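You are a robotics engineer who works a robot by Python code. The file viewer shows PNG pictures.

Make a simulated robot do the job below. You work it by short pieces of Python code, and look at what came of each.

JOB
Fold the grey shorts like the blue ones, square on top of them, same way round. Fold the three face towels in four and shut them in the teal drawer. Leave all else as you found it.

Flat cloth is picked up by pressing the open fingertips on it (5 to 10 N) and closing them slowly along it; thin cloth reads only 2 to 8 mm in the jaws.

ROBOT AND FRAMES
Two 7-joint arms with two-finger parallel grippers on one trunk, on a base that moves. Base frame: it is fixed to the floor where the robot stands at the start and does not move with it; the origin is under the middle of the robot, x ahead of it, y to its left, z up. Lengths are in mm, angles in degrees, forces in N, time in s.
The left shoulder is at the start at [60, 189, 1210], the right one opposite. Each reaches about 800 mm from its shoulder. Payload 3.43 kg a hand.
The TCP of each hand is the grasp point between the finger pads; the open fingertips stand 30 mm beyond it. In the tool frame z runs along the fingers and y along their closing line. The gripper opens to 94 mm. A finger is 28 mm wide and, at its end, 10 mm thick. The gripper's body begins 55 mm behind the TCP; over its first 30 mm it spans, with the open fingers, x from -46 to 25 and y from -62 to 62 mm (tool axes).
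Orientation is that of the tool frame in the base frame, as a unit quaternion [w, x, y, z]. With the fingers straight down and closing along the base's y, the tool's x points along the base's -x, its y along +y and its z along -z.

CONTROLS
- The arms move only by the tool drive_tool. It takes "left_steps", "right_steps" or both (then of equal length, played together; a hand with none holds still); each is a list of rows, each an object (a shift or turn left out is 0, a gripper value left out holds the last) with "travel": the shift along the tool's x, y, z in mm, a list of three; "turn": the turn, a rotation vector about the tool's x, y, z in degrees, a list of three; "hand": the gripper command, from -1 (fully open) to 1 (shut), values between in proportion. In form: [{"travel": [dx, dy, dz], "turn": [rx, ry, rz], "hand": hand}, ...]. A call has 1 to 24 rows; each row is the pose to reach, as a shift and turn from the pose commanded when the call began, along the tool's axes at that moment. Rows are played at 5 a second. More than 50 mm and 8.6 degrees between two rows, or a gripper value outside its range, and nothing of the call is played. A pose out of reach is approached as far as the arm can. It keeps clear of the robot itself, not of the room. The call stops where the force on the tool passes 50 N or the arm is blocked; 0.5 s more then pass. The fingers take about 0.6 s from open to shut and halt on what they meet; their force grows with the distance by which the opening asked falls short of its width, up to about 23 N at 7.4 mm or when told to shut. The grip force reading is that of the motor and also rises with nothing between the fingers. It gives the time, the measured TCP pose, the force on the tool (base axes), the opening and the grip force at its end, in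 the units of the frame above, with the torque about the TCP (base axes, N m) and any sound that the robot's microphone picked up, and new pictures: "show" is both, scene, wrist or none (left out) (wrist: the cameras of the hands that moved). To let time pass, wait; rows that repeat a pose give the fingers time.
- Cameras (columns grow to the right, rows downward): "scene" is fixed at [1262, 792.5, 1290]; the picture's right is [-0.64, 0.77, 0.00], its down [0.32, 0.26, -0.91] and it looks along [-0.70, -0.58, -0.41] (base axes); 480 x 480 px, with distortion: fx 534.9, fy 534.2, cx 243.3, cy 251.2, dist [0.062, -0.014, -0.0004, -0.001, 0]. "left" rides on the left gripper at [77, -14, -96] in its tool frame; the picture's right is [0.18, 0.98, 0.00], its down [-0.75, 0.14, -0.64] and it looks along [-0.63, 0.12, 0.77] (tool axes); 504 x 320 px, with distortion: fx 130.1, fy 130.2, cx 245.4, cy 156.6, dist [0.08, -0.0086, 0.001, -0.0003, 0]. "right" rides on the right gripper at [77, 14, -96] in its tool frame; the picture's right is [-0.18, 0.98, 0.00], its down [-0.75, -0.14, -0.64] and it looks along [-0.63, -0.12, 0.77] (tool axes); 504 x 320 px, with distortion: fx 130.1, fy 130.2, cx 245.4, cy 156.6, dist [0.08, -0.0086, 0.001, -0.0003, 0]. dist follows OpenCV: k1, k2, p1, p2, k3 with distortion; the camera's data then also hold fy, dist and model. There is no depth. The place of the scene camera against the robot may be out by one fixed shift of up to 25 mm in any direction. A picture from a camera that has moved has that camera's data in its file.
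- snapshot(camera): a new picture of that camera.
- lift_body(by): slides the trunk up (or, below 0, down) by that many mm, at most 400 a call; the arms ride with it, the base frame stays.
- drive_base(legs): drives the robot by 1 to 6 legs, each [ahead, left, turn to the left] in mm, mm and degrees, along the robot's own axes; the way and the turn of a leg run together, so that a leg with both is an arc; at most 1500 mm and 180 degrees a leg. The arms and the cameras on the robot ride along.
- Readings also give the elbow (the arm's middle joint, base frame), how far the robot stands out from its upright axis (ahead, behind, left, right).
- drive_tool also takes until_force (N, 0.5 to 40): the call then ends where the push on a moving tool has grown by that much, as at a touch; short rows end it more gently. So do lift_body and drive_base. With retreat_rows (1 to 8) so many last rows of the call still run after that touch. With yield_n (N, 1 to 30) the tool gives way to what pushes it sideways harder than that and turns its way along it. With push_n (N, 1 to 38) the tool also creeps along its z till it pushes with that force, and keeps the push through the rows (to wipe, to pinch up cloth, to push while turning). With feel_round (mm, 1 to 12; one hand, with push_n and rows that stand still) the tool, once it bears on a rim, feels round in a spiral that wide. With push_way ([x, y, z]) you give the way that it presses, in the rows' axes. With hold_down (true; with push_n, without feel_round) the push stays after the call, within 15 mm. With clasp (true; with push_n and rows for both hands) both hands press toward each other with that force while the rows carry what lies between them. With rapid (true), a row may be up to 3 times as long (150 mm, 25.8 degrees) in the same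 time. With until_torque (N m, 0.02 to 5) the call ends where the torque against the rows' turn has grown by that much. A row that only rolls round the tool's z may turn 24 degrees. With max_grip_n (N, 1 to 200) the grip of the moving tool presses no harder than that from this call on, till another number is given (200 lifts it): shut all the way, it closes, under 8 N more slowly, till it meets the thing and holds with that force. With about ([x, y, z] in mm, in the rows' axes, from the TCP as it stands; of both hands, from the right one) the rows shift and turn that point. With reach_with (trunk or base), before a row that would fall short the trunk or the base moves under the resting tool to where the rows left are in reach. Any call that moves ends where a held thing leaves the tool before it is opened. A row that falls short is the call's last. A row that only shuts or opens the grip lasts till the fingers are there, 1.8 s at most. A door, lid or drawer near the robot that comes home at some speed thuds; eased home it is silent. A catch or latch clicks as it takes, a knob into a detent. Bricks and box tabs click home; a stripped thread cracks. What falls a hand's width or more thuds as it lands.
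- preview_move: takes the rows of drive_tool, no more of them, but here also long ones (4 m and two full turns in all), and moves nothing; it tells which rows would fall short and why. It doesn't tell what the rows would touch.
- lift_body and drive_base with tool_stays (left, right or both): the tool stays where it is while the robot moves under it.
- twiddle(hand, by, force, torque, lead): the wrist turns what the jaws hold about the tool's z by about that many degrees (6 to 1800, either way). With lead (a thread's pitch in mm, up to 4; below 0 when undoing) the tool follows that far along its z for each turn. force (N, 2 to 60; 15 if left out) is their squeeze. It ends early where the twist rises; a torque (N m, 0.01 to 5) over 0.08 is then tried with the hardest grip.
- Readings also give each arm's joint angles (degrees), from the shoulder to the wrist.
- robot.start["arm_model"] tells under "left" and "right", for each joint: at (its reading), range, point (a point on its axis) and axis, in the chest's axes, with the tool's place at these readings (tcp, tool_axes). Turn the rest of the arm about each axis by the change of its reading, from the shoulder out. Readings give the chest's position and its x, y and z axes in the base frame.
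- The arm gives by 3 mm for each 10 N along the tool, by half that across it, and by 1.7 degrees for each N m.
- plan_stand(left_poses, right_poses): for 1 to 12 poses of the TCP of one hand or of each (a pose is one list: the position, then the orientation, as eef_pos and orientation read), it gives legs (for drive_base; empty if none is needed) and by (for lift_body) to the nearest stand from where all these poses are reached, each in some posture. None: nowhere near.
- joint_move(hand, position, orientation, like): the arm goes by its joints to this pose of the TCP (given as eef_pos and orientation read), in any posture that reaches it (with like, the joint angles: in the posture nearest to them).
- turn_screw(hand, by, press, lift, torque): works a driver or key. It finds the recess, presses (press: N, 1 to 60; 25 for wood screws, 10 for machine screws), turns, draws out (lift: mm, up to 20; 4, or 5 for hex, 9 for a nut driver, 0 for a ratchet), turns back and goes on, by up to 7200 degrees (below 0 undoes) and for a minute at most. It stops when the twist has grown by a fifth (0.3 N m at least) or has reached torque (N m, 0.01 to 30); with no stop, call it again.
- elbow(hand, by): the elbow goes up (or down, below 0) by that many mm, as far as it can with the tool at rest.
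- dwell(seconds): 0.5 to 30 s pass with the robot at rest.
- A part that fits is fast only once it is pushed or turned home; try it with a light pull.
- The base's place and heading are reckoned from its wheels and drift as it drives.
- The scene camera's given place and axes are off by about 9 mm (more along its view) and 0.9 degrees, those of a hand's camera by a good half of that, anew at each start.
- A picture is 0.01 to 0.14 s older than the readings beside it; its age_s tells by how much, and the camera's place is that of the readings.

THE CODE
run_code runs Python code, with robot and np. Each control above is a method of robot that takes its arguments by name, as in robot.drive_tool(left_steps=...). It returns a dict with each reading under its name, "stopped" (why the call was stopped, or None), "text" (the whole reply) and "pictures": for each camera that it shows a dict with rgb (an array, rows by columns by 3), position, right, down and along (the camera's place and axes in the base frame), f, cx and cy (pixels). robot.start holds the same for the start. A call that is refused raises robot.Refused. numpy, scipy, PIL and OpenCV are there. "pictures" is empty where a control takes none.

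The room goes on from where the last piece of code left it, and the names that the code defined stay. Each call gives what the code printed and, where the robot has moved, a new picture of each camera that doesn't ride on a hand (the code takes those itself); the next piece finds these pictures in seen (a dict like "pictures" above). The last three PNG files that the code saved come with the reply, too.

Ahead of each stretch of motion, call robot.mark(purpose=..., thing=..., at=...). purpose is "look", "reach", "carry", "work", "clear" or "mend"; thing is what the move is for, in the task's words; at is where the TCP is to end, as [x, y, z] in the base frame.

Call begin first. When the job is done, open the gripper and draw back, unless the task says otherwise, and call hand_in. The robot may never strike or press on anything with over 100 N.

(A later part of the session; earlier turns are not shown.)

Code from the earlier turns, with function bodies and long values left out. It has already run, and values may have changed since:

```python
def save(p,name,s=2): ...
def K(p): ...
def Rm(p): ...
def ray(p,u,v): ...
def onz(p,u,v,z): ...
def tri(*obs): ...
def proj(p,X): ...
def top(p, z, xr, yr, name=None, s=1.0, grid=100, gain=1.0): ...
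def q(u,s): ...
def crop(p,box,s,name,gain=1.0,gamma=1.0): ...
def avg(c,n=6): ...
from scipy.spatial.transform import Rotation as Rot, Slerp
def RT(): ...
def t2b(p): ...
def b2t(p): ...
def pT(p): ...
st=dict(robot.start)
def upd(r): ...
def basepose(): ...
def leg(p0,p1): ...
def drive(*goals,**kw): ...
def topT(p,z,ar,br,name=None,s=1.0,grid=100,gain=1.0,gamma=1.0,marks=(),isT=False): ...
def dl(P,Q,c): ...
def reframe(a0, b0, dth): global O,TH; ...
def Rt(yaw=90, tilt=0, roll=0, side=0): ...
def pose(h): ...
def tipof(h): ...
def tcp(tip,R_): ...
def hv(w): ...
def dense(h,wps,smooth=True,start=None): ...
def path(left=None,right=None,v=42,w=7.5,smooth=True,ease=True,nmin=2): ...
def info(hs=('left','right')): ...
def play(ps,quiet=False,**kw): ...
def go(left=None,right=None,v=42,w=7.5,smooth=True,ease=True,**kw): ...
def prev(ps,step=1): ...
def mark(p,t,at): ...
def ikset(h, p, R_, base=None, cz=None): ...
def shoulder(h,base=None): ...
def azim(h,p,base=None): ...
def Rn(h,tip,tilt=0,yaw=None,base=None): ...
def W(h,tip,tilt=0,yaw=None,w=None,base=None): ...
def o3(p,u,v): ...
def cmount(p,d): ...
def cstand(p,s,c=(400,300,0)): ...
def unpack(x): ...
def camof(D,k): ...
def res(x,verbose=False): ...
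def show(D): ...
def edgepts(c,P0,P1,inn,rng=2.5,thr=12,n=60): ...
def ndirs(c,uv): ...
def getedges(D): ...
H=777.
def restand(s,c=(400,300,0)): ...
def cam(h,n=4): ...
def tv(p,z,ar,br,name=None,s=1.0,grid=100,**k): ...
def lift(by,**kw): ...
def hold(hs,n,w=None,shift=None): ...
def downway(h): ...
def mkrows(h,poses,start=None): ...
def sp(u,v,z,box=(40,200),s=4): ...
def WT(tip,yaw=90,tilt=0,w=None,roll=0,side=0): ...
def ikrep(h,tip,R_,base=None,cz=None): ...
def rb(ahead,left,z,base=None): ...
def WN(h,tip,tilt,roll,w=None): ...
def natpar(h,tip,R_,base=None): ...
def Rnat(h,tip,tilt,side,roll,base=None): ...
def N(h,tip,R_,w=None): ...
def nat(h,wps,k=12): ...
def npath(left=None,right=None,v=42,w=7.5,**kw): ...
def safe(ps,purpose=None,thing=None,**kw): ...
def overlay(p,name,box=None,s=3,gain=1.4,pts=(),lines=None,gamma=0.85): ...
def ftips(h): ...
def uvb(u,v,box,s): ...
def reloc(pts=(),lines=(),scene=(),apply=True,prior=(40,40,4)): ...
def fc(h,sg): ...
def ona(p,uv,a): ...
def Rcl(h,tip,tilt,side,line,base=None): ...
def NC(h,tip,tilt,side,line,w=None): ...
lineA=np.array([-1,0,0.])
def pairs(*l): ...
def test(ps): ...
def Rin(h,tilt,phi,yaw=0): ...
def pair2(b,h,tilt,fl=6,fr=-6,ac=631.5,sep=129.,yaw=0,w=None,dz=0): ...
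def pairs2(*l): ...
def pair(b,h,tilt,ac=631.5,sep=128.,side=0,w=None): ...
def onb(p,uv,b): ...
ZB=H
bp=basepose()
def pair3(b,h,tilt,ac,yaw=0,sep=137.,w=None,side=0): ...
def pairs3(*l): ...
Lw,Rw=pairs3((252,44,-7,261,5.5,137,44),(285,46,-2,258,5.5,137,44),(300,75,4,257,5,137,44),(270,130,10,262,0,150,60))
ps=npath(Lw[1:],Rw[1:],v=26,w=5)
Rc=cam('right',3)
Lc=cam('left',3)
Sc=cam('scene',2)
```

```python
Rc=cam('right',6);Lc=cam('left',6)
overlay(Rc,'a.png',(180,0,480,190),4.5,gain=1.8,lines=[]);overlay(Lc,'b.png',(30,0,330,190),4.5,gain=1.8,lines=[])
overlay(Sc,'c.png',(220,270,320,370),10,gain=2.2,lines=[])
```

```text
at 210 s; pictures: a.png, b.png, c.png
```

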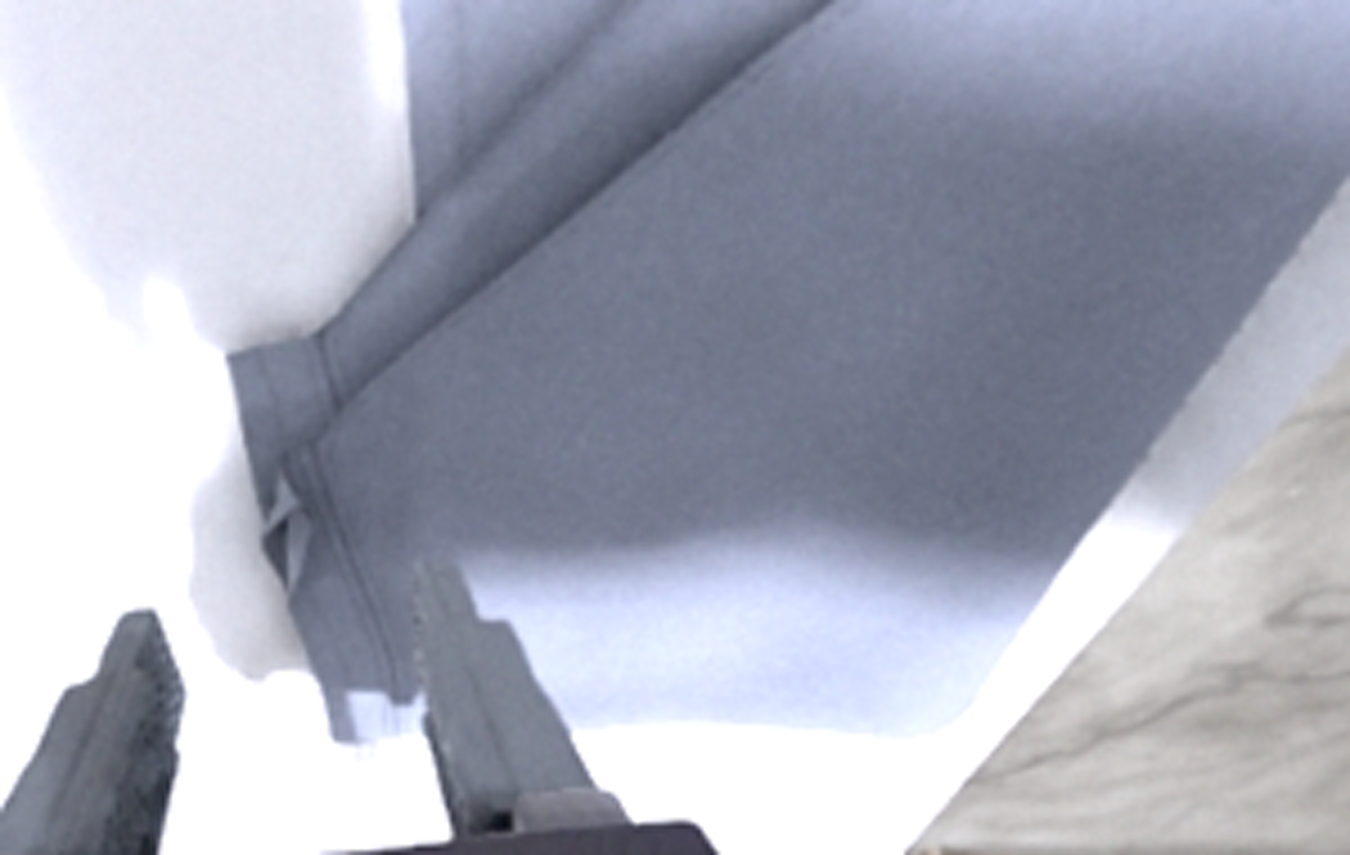

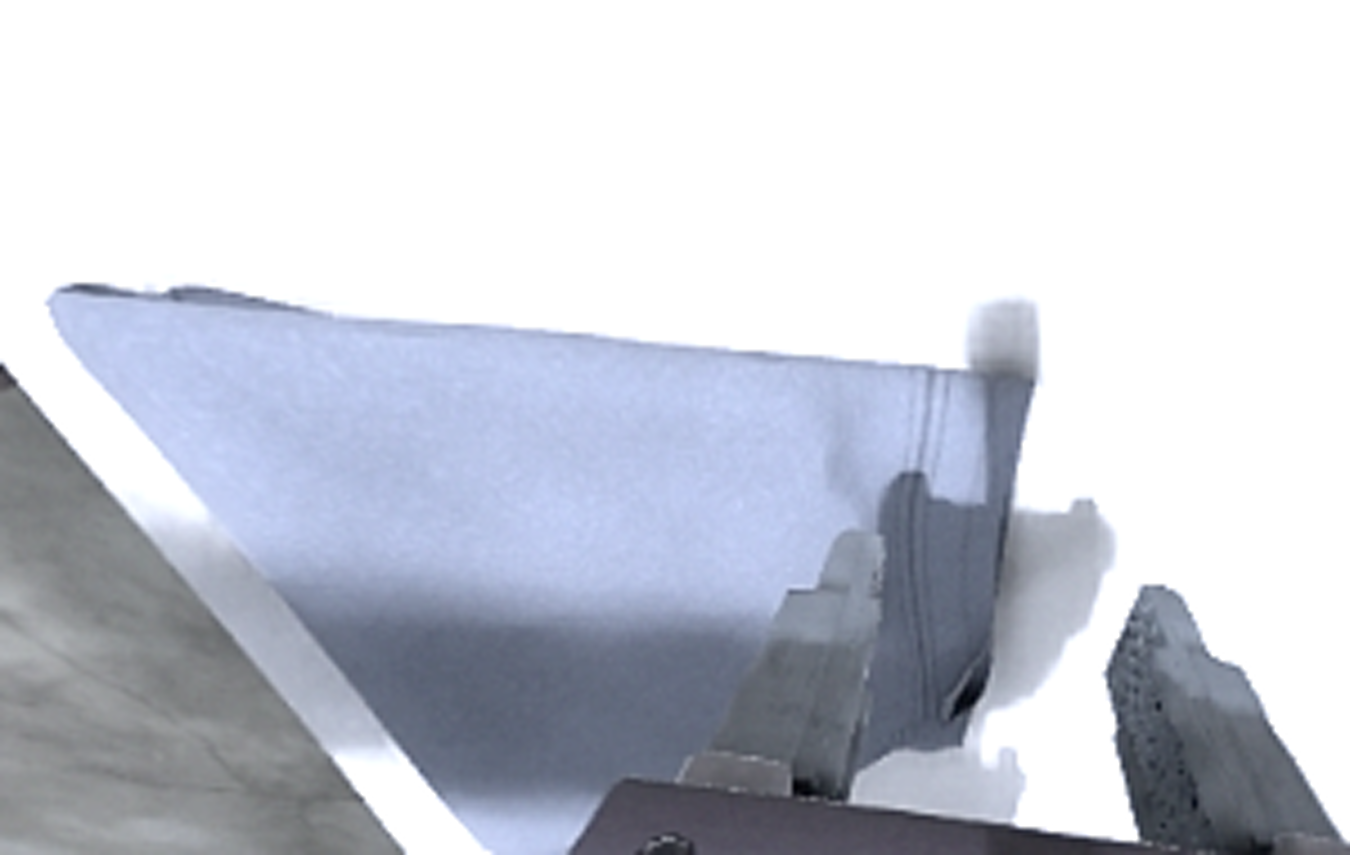

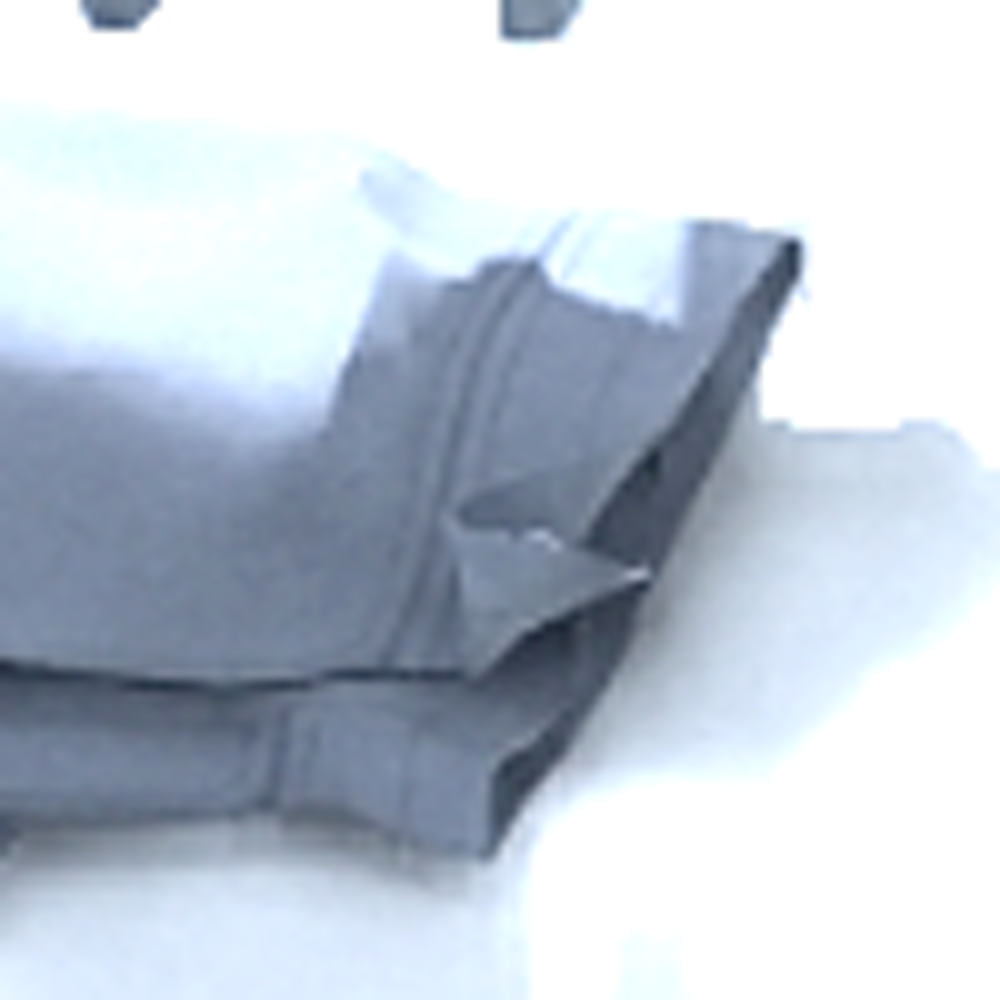

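```python
Lw=[NC('left',(222,175,H+70),2,0,lineA,60),NC('left',(228,140,H+30),0,0,lineA,60)]
Rw=[NC('right',(385,190,H+66),2,0,lineA,60),NC('right',(395,155,H+25),0,0,lineA,60)]
safe(npath(Lw,Rw),'reach','grey shorts',quiet=True)
ps={}
for h,dd in(('left',np.array([4,-80,0])),('right',np.array([6,-93,0]))):
    p,R_=pose(h); ps[h]=[(p+dd*t,Rot.from_euler('z',-4.5*t,degrees=True)*R_,None) for t in(0,0,0,0,0,.06,.17,.33,.5,.67,.83,.94,1)]
mark('work','grey shorts',(401,62,H+40))
play(ps,push_n=5)
Sc=cam('scene',2);overlay(Sc,'c.png',(20,170,300,400),4.5,gain=1.6,lines=[])
Rc=cam('right',3);Lc=cam('left',3);overlay(Rc,'a.png',(100,0,480,190),3,gain=1.8);overlay(Lc,'b.png',(30,0,410,190),3,gain=1.8)
```

```text
rows 13 t 215.5 stopped None ["left joints allow a turn about the tool's z of: [260.0, -360.0]", "right joints allow a turn about the tool's z of: [360.0, -260.0]"] chest z 1300.2
left tip [232.4  61.6 792.6] z [ 0.  0. -1.] F [0.9 1.3 1.9] w 59.5 g 0.0 J [-26, 67, 33, 87, 0, -7, -69]
right tip [401.9  61.9 790.4] z [ 0.  0. -1.] F [-0.8  2.1  3.1] w 59.4 g 0.1 J [-16, 69, 31, 93, 1, -12, -70]
at 215 s; pictures: scene, c.png, a.png, b.png
```

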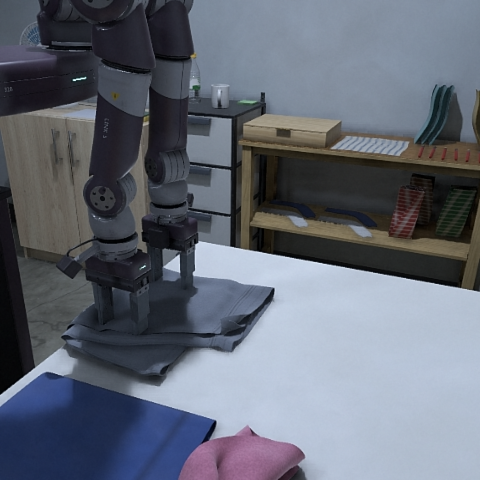

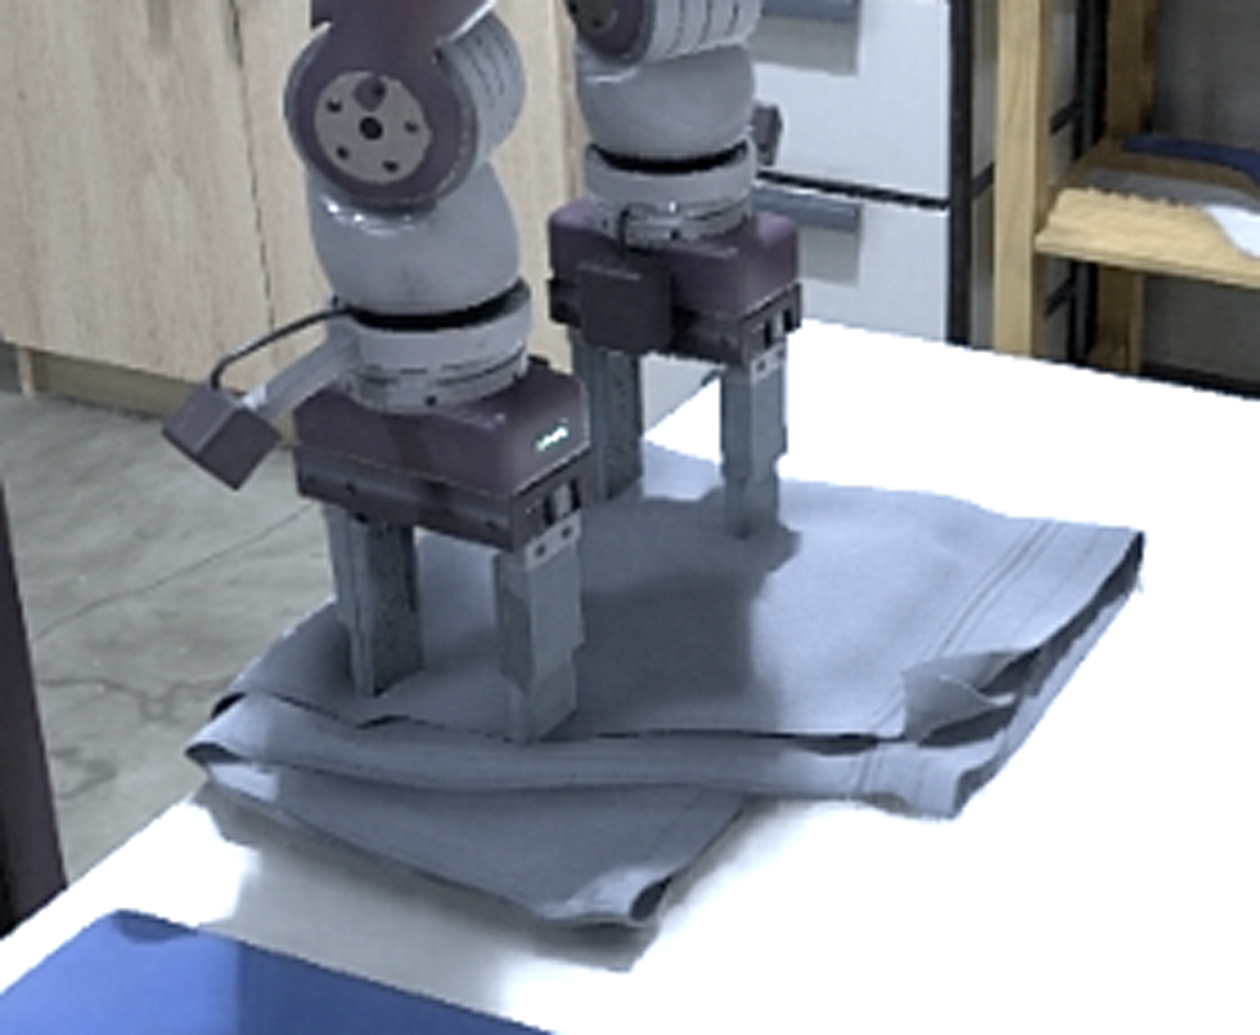

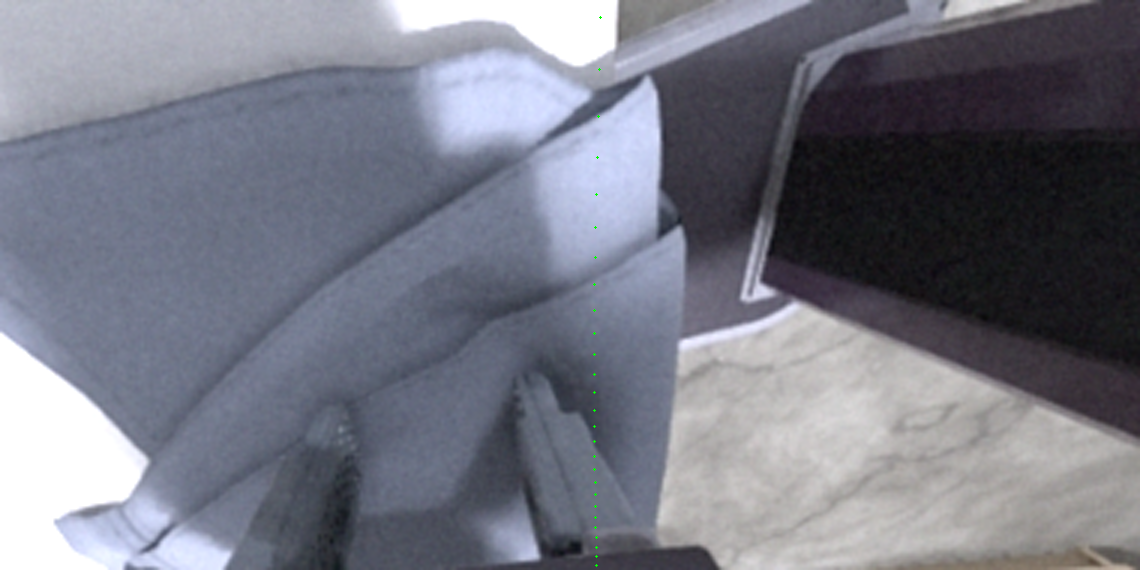

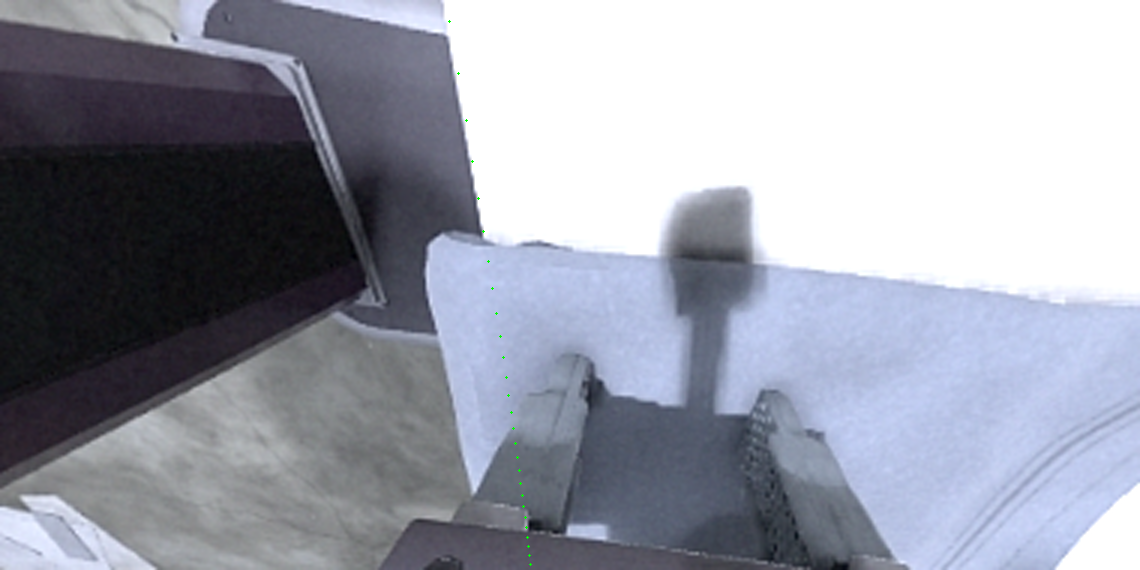

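```python
for nm,u,v,z in(('fold L',427,260,12),('fold',440,370,12),('fold',470,495,12),('edge',482,225,0),('corner',445,233,12)): print(nm,onz(Lc,*uvb(u,v,(30,0),3),H+z).round(0))
for nm,u,v,z in(('inner end',650,78,15),('outer end',682,228,18),('fold',675,400,12),('fold',658,520,12),('edge',617,40,0)): print(nm,onz(Rc,*uvb(u,v,(100,0),3),H+z).round(0))
for nm,u,v,z in(('inner end',186,750,16),('outer end',215,710,18),('hem out',640,922,14),('waist L',1143,535,16),('waist R',955,815,5)): print(nm,onz(Sc,*uvb(u,v,(20,170),4.5),H+z).round(0))
```

```text
fold L [193. -13. 789.]
fold [228. -18. 789.]
fold [290. -19. 789.]
edge [185.  -0. 777.]
corner [186.  -7. 789.]
inner end [473.  -6. 792.]
outer end [443. -16. 795.]
fold [385. -24. 789.]
fold [321. -24. 789.]
edge [481.  -4. 777.]
inner end [475.  -2. 793.]
outer end [453.  -8. 795.]
hem out [497. 193. 791.]
waist L [184. 257. 793.]
waist R [390. 258. 782.]
at 215 s; pictures: none, as the robot has not moved
```

```python
ps={}
for h,dd in(('left',np.array([0,-26,0])),('right',np.array([0,-29,0]))):
    p,R_=pose(h); ps[h]=[(p+dd*t,R_,None) for t in(0,0,.15,.4,.65,.88,1)]
mark('work','grey shorts',(401,33,H+40))
play(ps,push_n=6)
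Sc=cam('scene',2);overlay(Sc,'c.png',(20,170,300,400),4.5,gain=1.6,lines=[])
Rc=cam('right',3);Lc=cam('left',3);overlay(Rc,'a.png',(100,0,480,190),3,gain=1.8);overlay(Lc,'b.png',(30,0,410,190),3,gain=1.8)
```

```text
rows 7 t 217.4 stopped None ["left joints allow a turn about the tool's z of: [100.0, -230.0]", "right joints allow a turn about the tool's z of: [240.0, -100.0]"] chest z 1300.2
left tip [232.9  35.7 790.3] z [ 0.  0. -1.] F [0.5 1.5 5.2] w 59.4 g 0.1 J [-29, 66, 36, 89, 0, -11, -67]
right tip [401.9  33.3 789.3] z [ 0.  0. -1.] F [-0.5  3.2  5.8] w 59.4 g 0.0 J [-18, 68, 34, 96, 0, -18, -67]
at 217 s; pictures: scene, c.png, a.png, b.png
```

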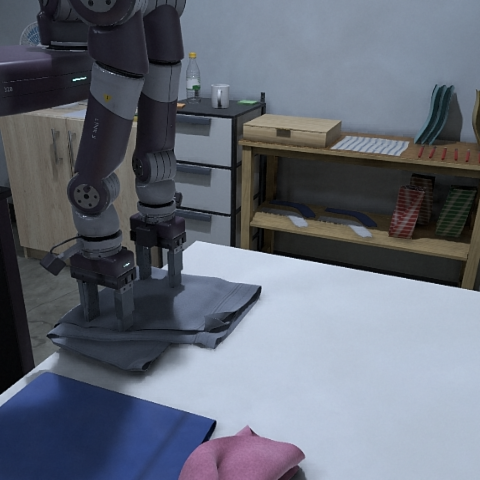

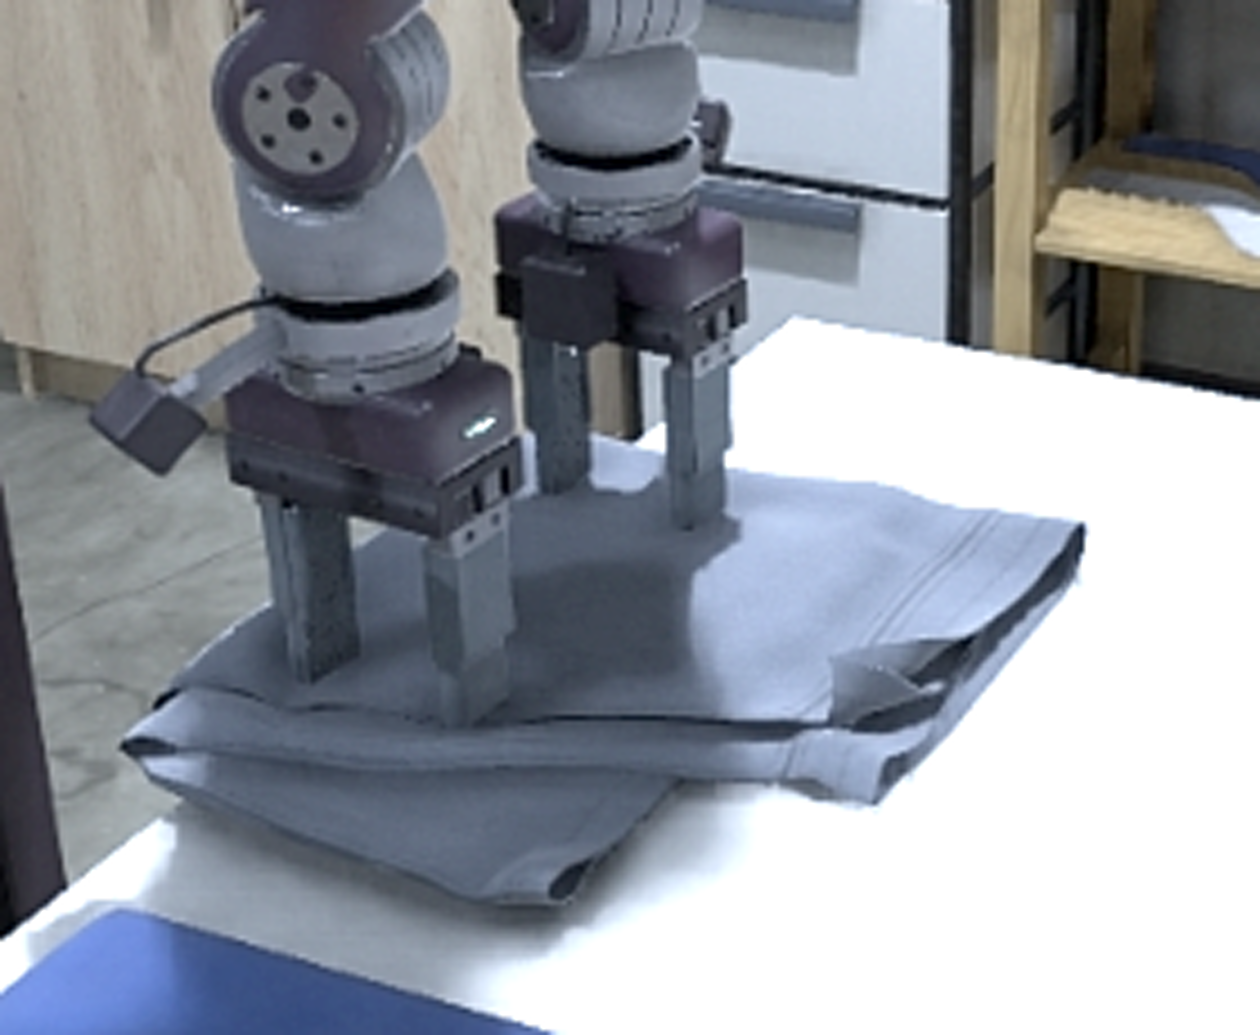

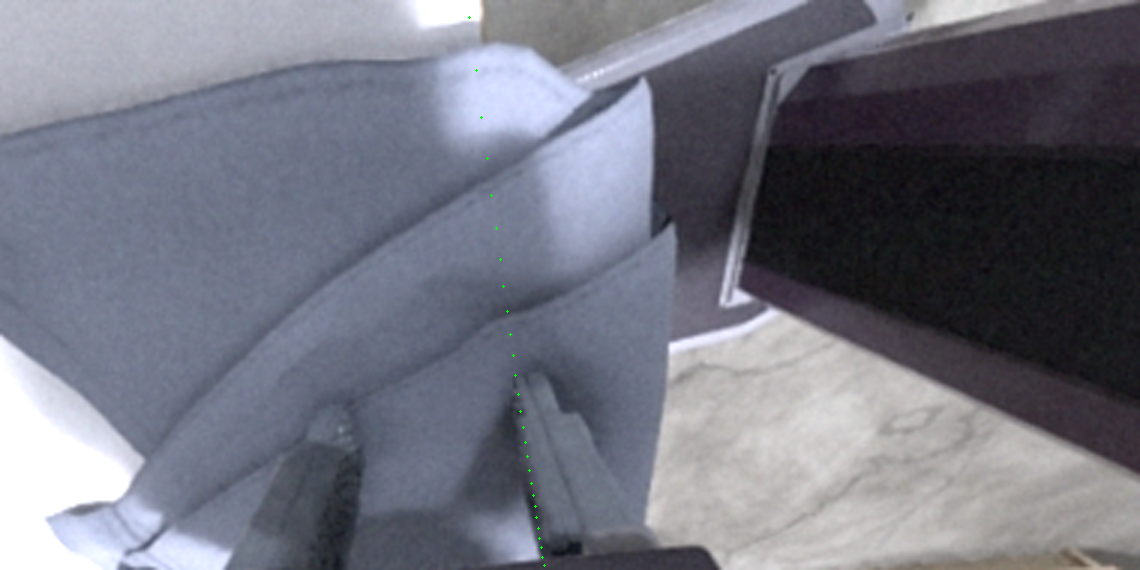

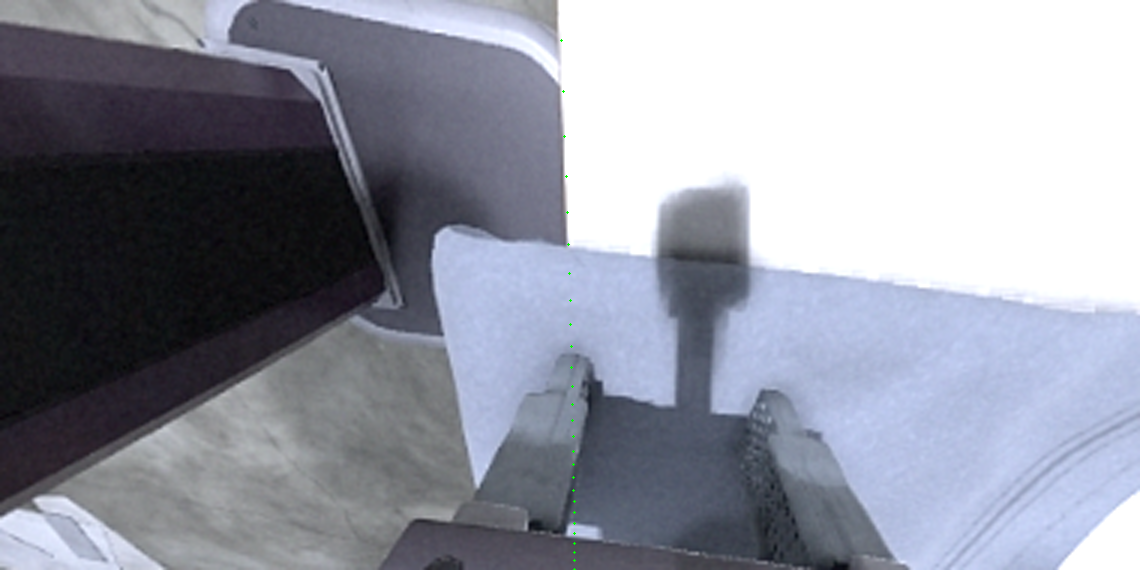

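```python
import inspect
info()
```

```text
left tip [232.9  35.7 790.3] z [ 0.  0. -1.] F [0.5 1.5 5.2] w 59.4 g 0.1 J [-29, 66, 36, 89, 0, -11, -67]
right tip [401.9  33.3 789.3] z [ 0.  0. -1.] F [-0.5  3.2  5.8] w 59.4 g 0.0 J [-18, 68, 34, 96, 0, -18, -67]
at 217 s; pictures: none, as the robot has not moved
```

```python
ps_=cam('scene');pl=cam('left');pr=cam('right')
save(ps_,'s.png',2);save(pl,'l.png',2);save(pr,'r.png',2)
```

```text
at 217 s; pictures: s.png, l.png, r.png
```

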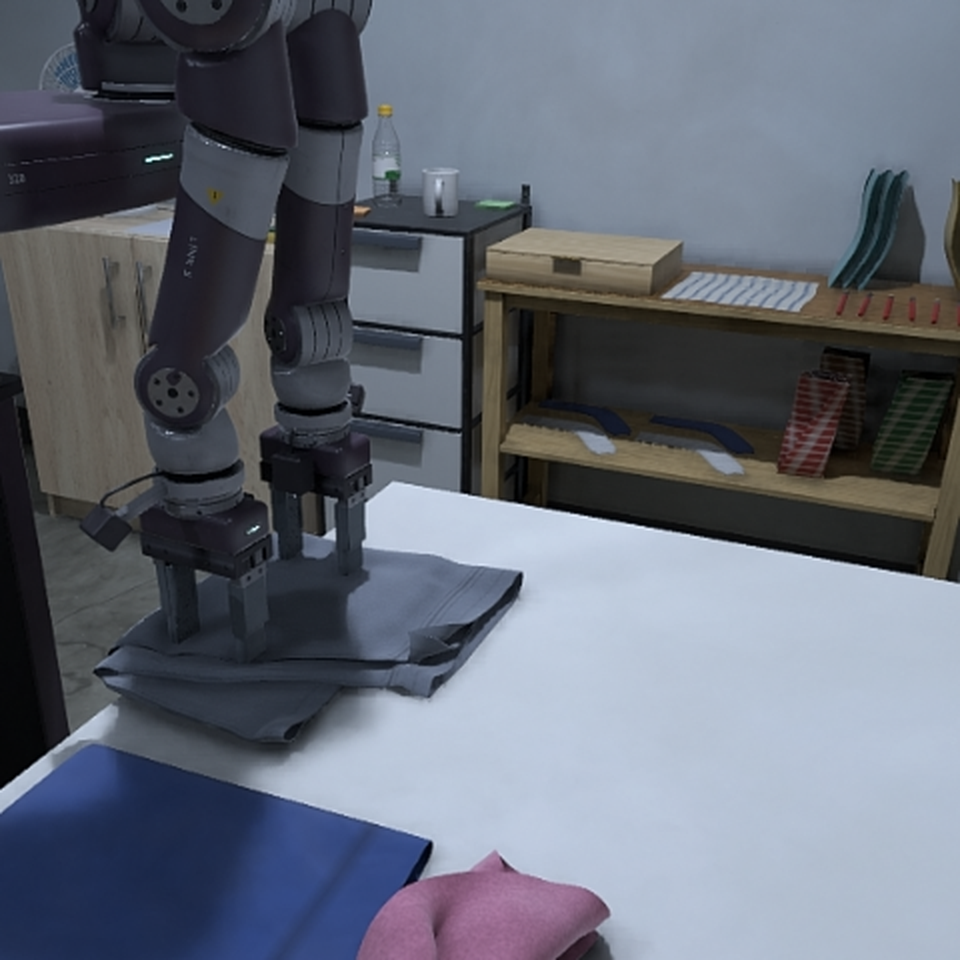

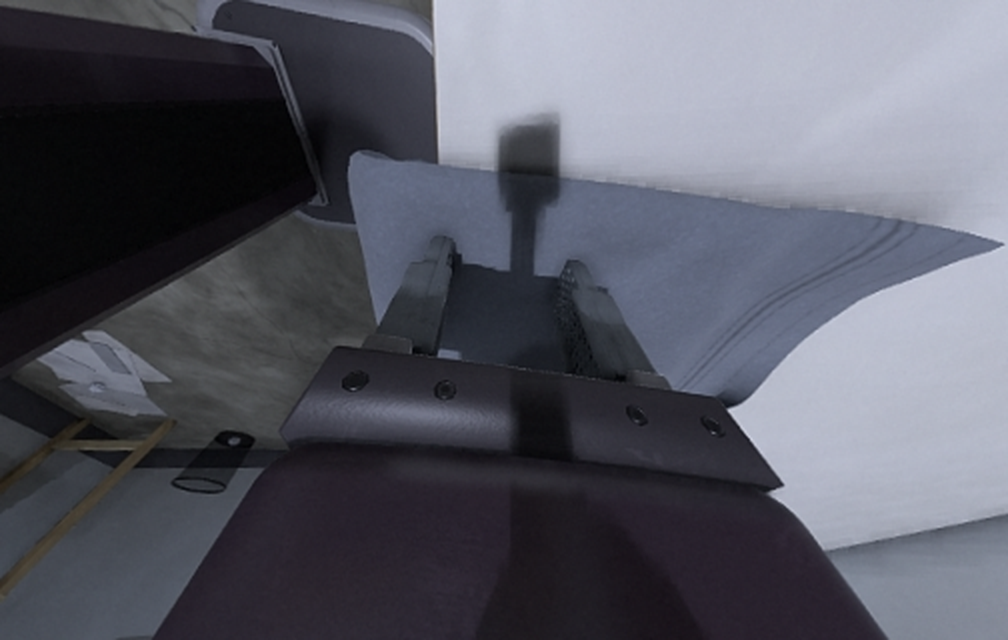

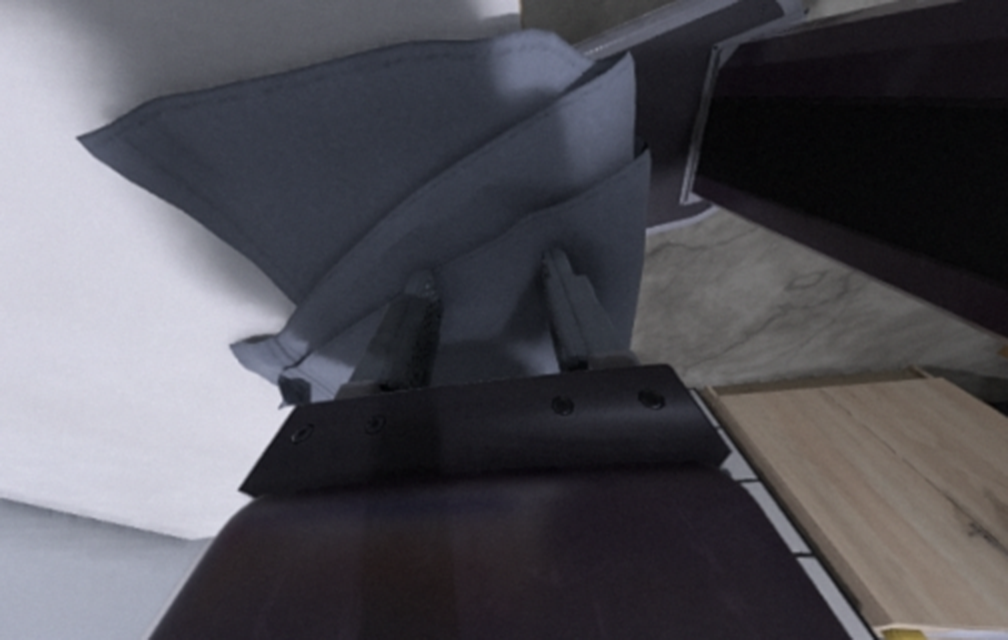

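```python
print(st['chest position'], [k for k in st.keys()])
for cz in (1300,1200,1150):
  for bb in (-560,-600):
    base=(320,bb,90)
    print(cz,bb)
    for (b,z,t) in ((-80,H-5,90),(-9,H,90),(-9,H+150,90),(-9,H+320,90),(150,H+200,80),(36,H+30,90)):
        print('  ',b,z,t,'L',ikrep('left',np.array([215,b,z]),Rt(84,t,90),base,cz),' | R',ikrep('right',np.array([425,b,z]),Rt(96,t,-90),base,cz))
```

```text
[800.2, -156.4, 1300.2] ['stopped', 'text', 'time_s', 'left_eef_pos', 'left_orientation', 'left_contact_force', 'left_wrist_torque', 'left_gripper_width', 'left_grip_force', 'left_joint angles', 'left_elbow', 'right_eef_pos', 'right_orientation', 'right_contact_force', 'right_wrist_torque', 'right_gripper_width', 'right_grip_force', 'right_joint angles', 'right_elbow', 'trunk travel left (down, up)', 'robot x, y, heading', 'stands out', 'chest position', 'chest axes', 'pictures', 'arm_model', 'cut short', "left joints allow a turn about the tool's z of", "right joints allow a turn about the tool's z of", 'left_mean force', 'right_mean force', 'the left forearm leant on something, up to 16 N', 'right hand out of reach, approached as far as the arm can']
1300 -560
   -80 772.0 90 L j1 -18 j2 129..150 j5 -12..-12 j6 -97..-90 j7 89..90  | R j1 -18 j2 129..150 j5 12..12 j6 -97..-90 j7 -90..-89
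   -9 777.0 90 L j1 -13 j2 140..153 j5 -7..-7 j6 -81..-79 j7 91..91  | R j1 -13 j2 140..153 j5 7..7 j6 -81..-79 j7 -91..-91
   -9 927.0 90 L j1 -13 j2 74..116 j5 -7..-7 j6 -106..-87 j7 88..90  | R j1 -13 j2 74..116 j5 7..7 j6 -106..-87 j7 -90..-88
   -9 1097.0 90 L j1 -13 j2 20..84 j5 -7..-7 j6 -108..-81 j7 88..91  | R j1 -13 j2 20..84 j5 7..7 j6 -108..-81 j7 -91..-88
   150 977.0 80 L j1 -8 j2 70..102 j5 -3..-2 j6 -65..-52 j7 91..91  | R j1 -8 j2 70..102 j5 2..3 j6 -65..-52 j7 -91..-91
   36 807.0 90 L j1 -11 j2 129..144 j5 -5..-5 j6 -78..-74 j7 91..91  | R j1 -11 j2 129..144 j5 5..5 j6 -78..-74 j7 -91..-91
1300 -600
   -80 772.0 90 L j1 -15 j2 135..152 j5 -9..-9 j6 -88..-85 j7 90..91  | R j1 -15 j2 135..152 j5 9..9 j6 -88..-85 j7 -91..-90
   -9 777.0 90 L out of reach  | R out of reach
   -9 927.0 90 L j1 -11 j2 78..114 j5 -5..-5 j6 -98..-82 j7 89..91  | R j1 -11 j2 78..114 j5 5..5 j6 -98..-82 j7 -91..-89
   -9 1097.0 90 L j1 -11 j2 24..84 j5 -6..-5 j6 -100..-74 j7 89..92  | R j1 -11 j2 24..84 j5 5..6 j6 -100..-74 j7 -92..-89
   150 977.0 80 L j1 -7 j2 81..106 j5 -2..-2 j6 -55..-45 j7 91..91  | R j1 -7 j2 81..106 j5 2..2 j6 -55..-45 j7 -91..-91
   36 807.0 90 L out of reach  | R out of reach
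1200 -560
   -80 772.0 90 L j1 -18 j2 88..128 j5 -13..-12 j6 -114..-95 j7 85..89  | R j1 -18 j2 88..128 j5 12..13 j6 -114..-95 j7 -89..-85
   -9 777.0 90 L j1 -13 j2 92..124 j5 -7..-7 j6 -101..-88 j7 89..90  | R j1 -13 j2 92..124 j5 7..7 j6 -101..-88 j7 -90..-89
   -9 927.0 90 L j1 -13 j2 39..98 j5 -7..-7 j6 -109..-82 j7 88..91  | R j1 -13 j2 39..98 j5 7..7 j6 -109..-82 j7 -91..-88
   -9 1097.0 90 L j1 -13 j2 -9..62 j5 -7..-7 j6 -99..-70 j7 89..93  | R j1 -13 j2 -9..62 j5 7..7 j6 -99..-70 j7 -93..-89
   150 977.0 80 L j1 -8 j2 44..84 j5 -3..-2 j6 -64..-45 j7 91..92  | R j1 -8 j2 44..84 j5 2..3 j6 -64..-45 j7 -92..-91
   36 807.0 90 L j1 -11 j2 86..118 j5 -5..-5 j6 -95..-82 j7 90..91  | R j1 -11 j2 86..118 j5 5..5 j6 -95..-82 j7 -91..-90
1200 -600
   -80 772.0 90 L j1 -15 j2 90..126 j5 -9..-9 j6 -107..-89 j7 87..90  | R j1 -15 j2 90..126 j5 9..9 j6 -107..-89 j7 -90..-87
   -9 777.0 90 L j1 -11 j2 96..124 j5 -5..-5 j6 -93..-83 j7 90..91  | R j1 -11 j2 96..124 j5 5..5 j6 -93..-83 j7 -91..-90
   -9 927.0 90 L j1 -11 j2 44..96 j5 -6..-5 j6 -101..-74 j7 89..92  | R j1 -11 j2 44..96 j5 5..6 j6 -101..-74 j7 -92..-89
   -9 1097.0 90 L j1 -11 j2 -3..64 j5 -6..-5 j6 -91..-63 j7 90..93  | R j1 -11 j2 -3..64 j5 5..6 j6 -91..-63 j7 -93..-90
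   150 977.0 80 L j1 -7 j2 54..88 j5 -2..-2 j6 -55..-40 j7 91..91  | R j1 -7 j2 54..88 j5 2..2 j6 -55..-40 j7 -91..-91
   36 807.0 90 L j1 -10 j2 92..120 j5 -4..-4 j6 -86..-76 j7 90..91  | R j1 -10 j2 92..120 j5 4..4 j6 -86..-76 j7 -91..-90
1150 -560
   -80 772.0 90 L j1 -18 j2 70..94 j5 -13..-12 j6 -115..-95 j7 84..89  | R j1 -18 j2 70..94 j5 12..13 j6 -115..-95 j7 -89..-84
   -9 777.0 90 L j1 -13 j2 74..116 j5 -7..-7 j6 -106..-87 j7 88..90  | R j1 -13 j2 74..116 j5 7..7 j6 -106..-87 j7 -90..-88
   -9 927.0 90 L j1 -13 j2 24..88 j5 -7..-7 j6 -109..-81 j7 88..91  | R j1 -13 j2 24..88 j5 7..7 j6 -109..-81 j7 -91..-88
   -9 1097.0 90 L j1 -13 j2 -18..46 j5 -8..-7 j6 -91..-64 j7 90..93  | R j1 -13 j2 -18..46 j5 7..8 j6 -91..-64 j7 -93..-90
   150 977.0 80 L j1 -8 j2 32..76 j5 -3..-2 j6 -61..-39 j7 91..92  | R j1 -8 j2 32..76 j5 2..3 j6 -61..-39 j7 -92..-91
   36 807.0 90 L j1 -11 j2 69..110 j5 -5..-5 j6 -98..-82 j7 89..91  | R j1 -11 j2 69..110 j5 5..5 j6 -98..-82 j7 -91..-89
1150 -600
   -80 772.0 90 L j1 -15 j2 74..117 j5 -9..-9 j6 -111..-92 j7 87..90  | R j1 -15 j2 74..117 j5 9..9 j6 -111..-92 j7 -90..-87
   -9 777.0 90 L j1 -11 j2 78..114 j5 -5..-5 j6 -98..-82 j7 89..91  | R j1 -11 j2 78..114 j5 5..5 j6 -98..-82 j7 -91..-89
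   -9 927.0 90 L j1 -11 j2 28..87 j5 -6..-5 j6 -100..-73 j7 89..92  | R j1 -11 j2 28..87 j5 5..6 j6 -100..-73 j7 -92..-89
   -9 1097.0 90 L j1 -11 j2 -15..54 j5 -6..-5 j6 -84..-56 j7 91..94  | R j1 -11 j2 -15..54 j5 5..6 j6 -84..-56 j7 -94..-91
   150 977.0 80 L j1 -7 j2 44..80 j5 -2..-2 j6 -53..-37 j7 91..92  | R j1 -7 j2 44..80 j5 2..2 j6 -53..-37 j7 -92..-91
   36 807.0 90 L j1 -10 j2 74..110 j5 -4..-4 j6 -90..-72 j7 90..91  | R j1 -10 j2 74..110 j5 4..4 j6 -90..-72 j7 -91..-90
at 217 s; pictures: none, as the robot has not moved
```

```python
for bb in (-530,-550):
    base=(320,bb,90)
    for (b,z,t) in ((-75,H-5,90),(-9,H,90),(290,H+300,90),(290,H+300,75),(36,H+30,90)):
        print('  ',bb,b,z,t,'L',ikrep('left',np.array([215,b,z]),Rt(84,t,90),base,1200))
ps=npath([N('left',np.array([230,38,H+50.]),Rt(90,2,90),64),N('left',np.array([215,110,H+130.]),Rt(86,35,90),94)],
         [N('right',np.array([404,36,H+50.]),Rt(90,2,-90),64),N('right',np.array([410,110,H+130.]),Rt(94,35,-90),94)])
print(test(ps), len(ps['left']))
print(ikrep('left',np.array([215,110,H+130.]),Rt(86,35,90)), pose('left')[1].as_matrix().round(2), Rt(90,0,90).as_matrix().round(2))
```

```text
-530 -75 772.0 90 L j1 -20 j2 88..106 j5 -16..-14 j6 -115..-100 j7 83..87
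   -530 -9 777.0 90 L j1 -15 j2 88..124 j5 -9..-9 j6 -107..-90 j7 87..90
   -530 290 1077.0 90 L j1 -6 j2 63..88 j5 -1..-1 j6 -46..-36 j7 90..91
   -530 290 1077.0 75 L j1 -6 j2 56..81 j5 -2..-1 j6 -26..-15 j7 91..91
   -530 36 807.0 90 L j1 -12 j2 82..118 j5 -6..-6 j6 -101..-87 j7 89..90
   -550 -75 772.0 90 L j1 -18 j2 88..128 j5 -13..-12 j6 -114..-96 j7 84..89
   -550 -9 777.0 90 L j1 -14 j2 90..124 j5 -8..-8 j6 -103..-88 j7 88..90
   -550 290 1077.0 90 L j1 -6 j2 72..93 j5 -0..-0 j6 -40..-34 j7 90..90
   -550 290 1077.0 75 L j1 -6 j2 64..86 j5 -1..-1 j6 -20..-12 j7 91..91
   -550 36 807.0 90 L j1 -11 j2 84..118 j5 -6..-5 j6 -97..-82 j7 89..91
every row is in reach 7
j1 -30 j2 15..86 j5 -25..-16 j6 -63..-35 j7 76..90 [[-1.    0.08  0.  ]
 [ 0.08  1.    0.  ]
 [-0.    0.   -1.  ]] [[-1. -0.  0.]
 [ 0.  1.  0.]
 [-0.  0. -1.]]
at 217 s; pictures: scene
```

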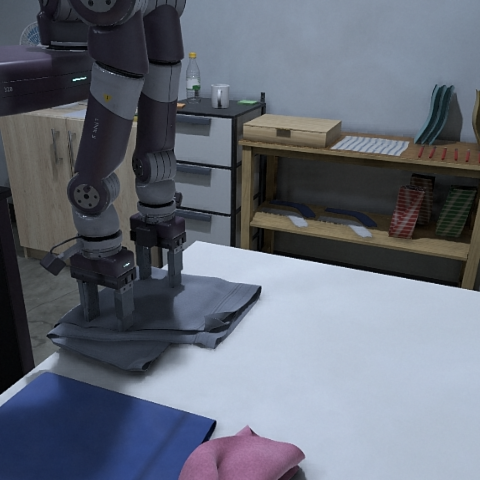

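```python
bp=basepose();print(bp)
def rel(x,y,z,base=None):
    b_=basepose() if base is None else base; t=np.radians(b_[2])
    return np.array([b_[0]+x*np.cos(t)-y*np.sin(t),b_[1]+x*np.sin(t)+y*np.cos(t),z])
hd=bp[2]
ps=npath([N('left',np.array([230,38,H+50.]),Rt(90,2,90),64),N('left',rel(390,95,H+115),Rt(hd-4,40,90),94),N('left',rel(470,105,H+135),Rt(hd-6,88,90),94)],
         [N('right',np.array([404,36,H+50.]),Rt(90,2,-90),64),N('right',rel(390,-105,H+115),Rt(hd+4,40,-90),94),N('right',rel(470,-105,H+135),Rt(hd+6,88,-90),94)])
safe(ps,'reach','grey shorts')
mark('reach','grey shorts',(425,-80,H+135))
drive((320,-555,90))
pl=cam('left');pr=cam('right');ps_=cam('scene')
overlay(pl,'l.png',s=2);overlay(pr,'r.png',s=2);save(ps_,'s.png',2);info()
```

```text
[ 292.05399443 -267.02546689   91.05838442]
rows 14 t 220.8 stopped None ["left joints allow a turn about the tool's z of: [80.0, -260.0]", "right joints allow a turn about the tool's z of: [260.0, -80.0]"] chest z 1300.1
left tip [177.6 200.8 910.6] z [ 0.08  1.   -0.04] F [-0.2  0.4  0.1] w 92.4 g 0.1 J [-18, 82, 53, 65, 13, -108, -86]
right tip [388.8 204.8 909.6] z [-0.12  0.99 -0.04] F [-2.4 -1.8  1.1] w 92.3 g 0.1 J [-19, 84, 49, 68, 14, -108, -85]
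legs [[-288.2  -25.3   -1.1]] stopped None base [ 319.9 -552.7   90.3]
left tip [211.5 -74.8 909.1] z [ 0.1   0.99 -0.04] F [-0.2  0.4  0.9] w 92.4 g 0.1 J [-18, 82, 53, 65, 13, -107, -86]
right tip [422.  -74.3 908.5] z [-0.1   0.99 -0.04] F [-2.8 -1.3  1. ] w 92.3 g 0.0 J [-19, 84, 49, 68, 14, -108, -85]
at 223 s; pictures: scene, l.png, r.png, s.png
```

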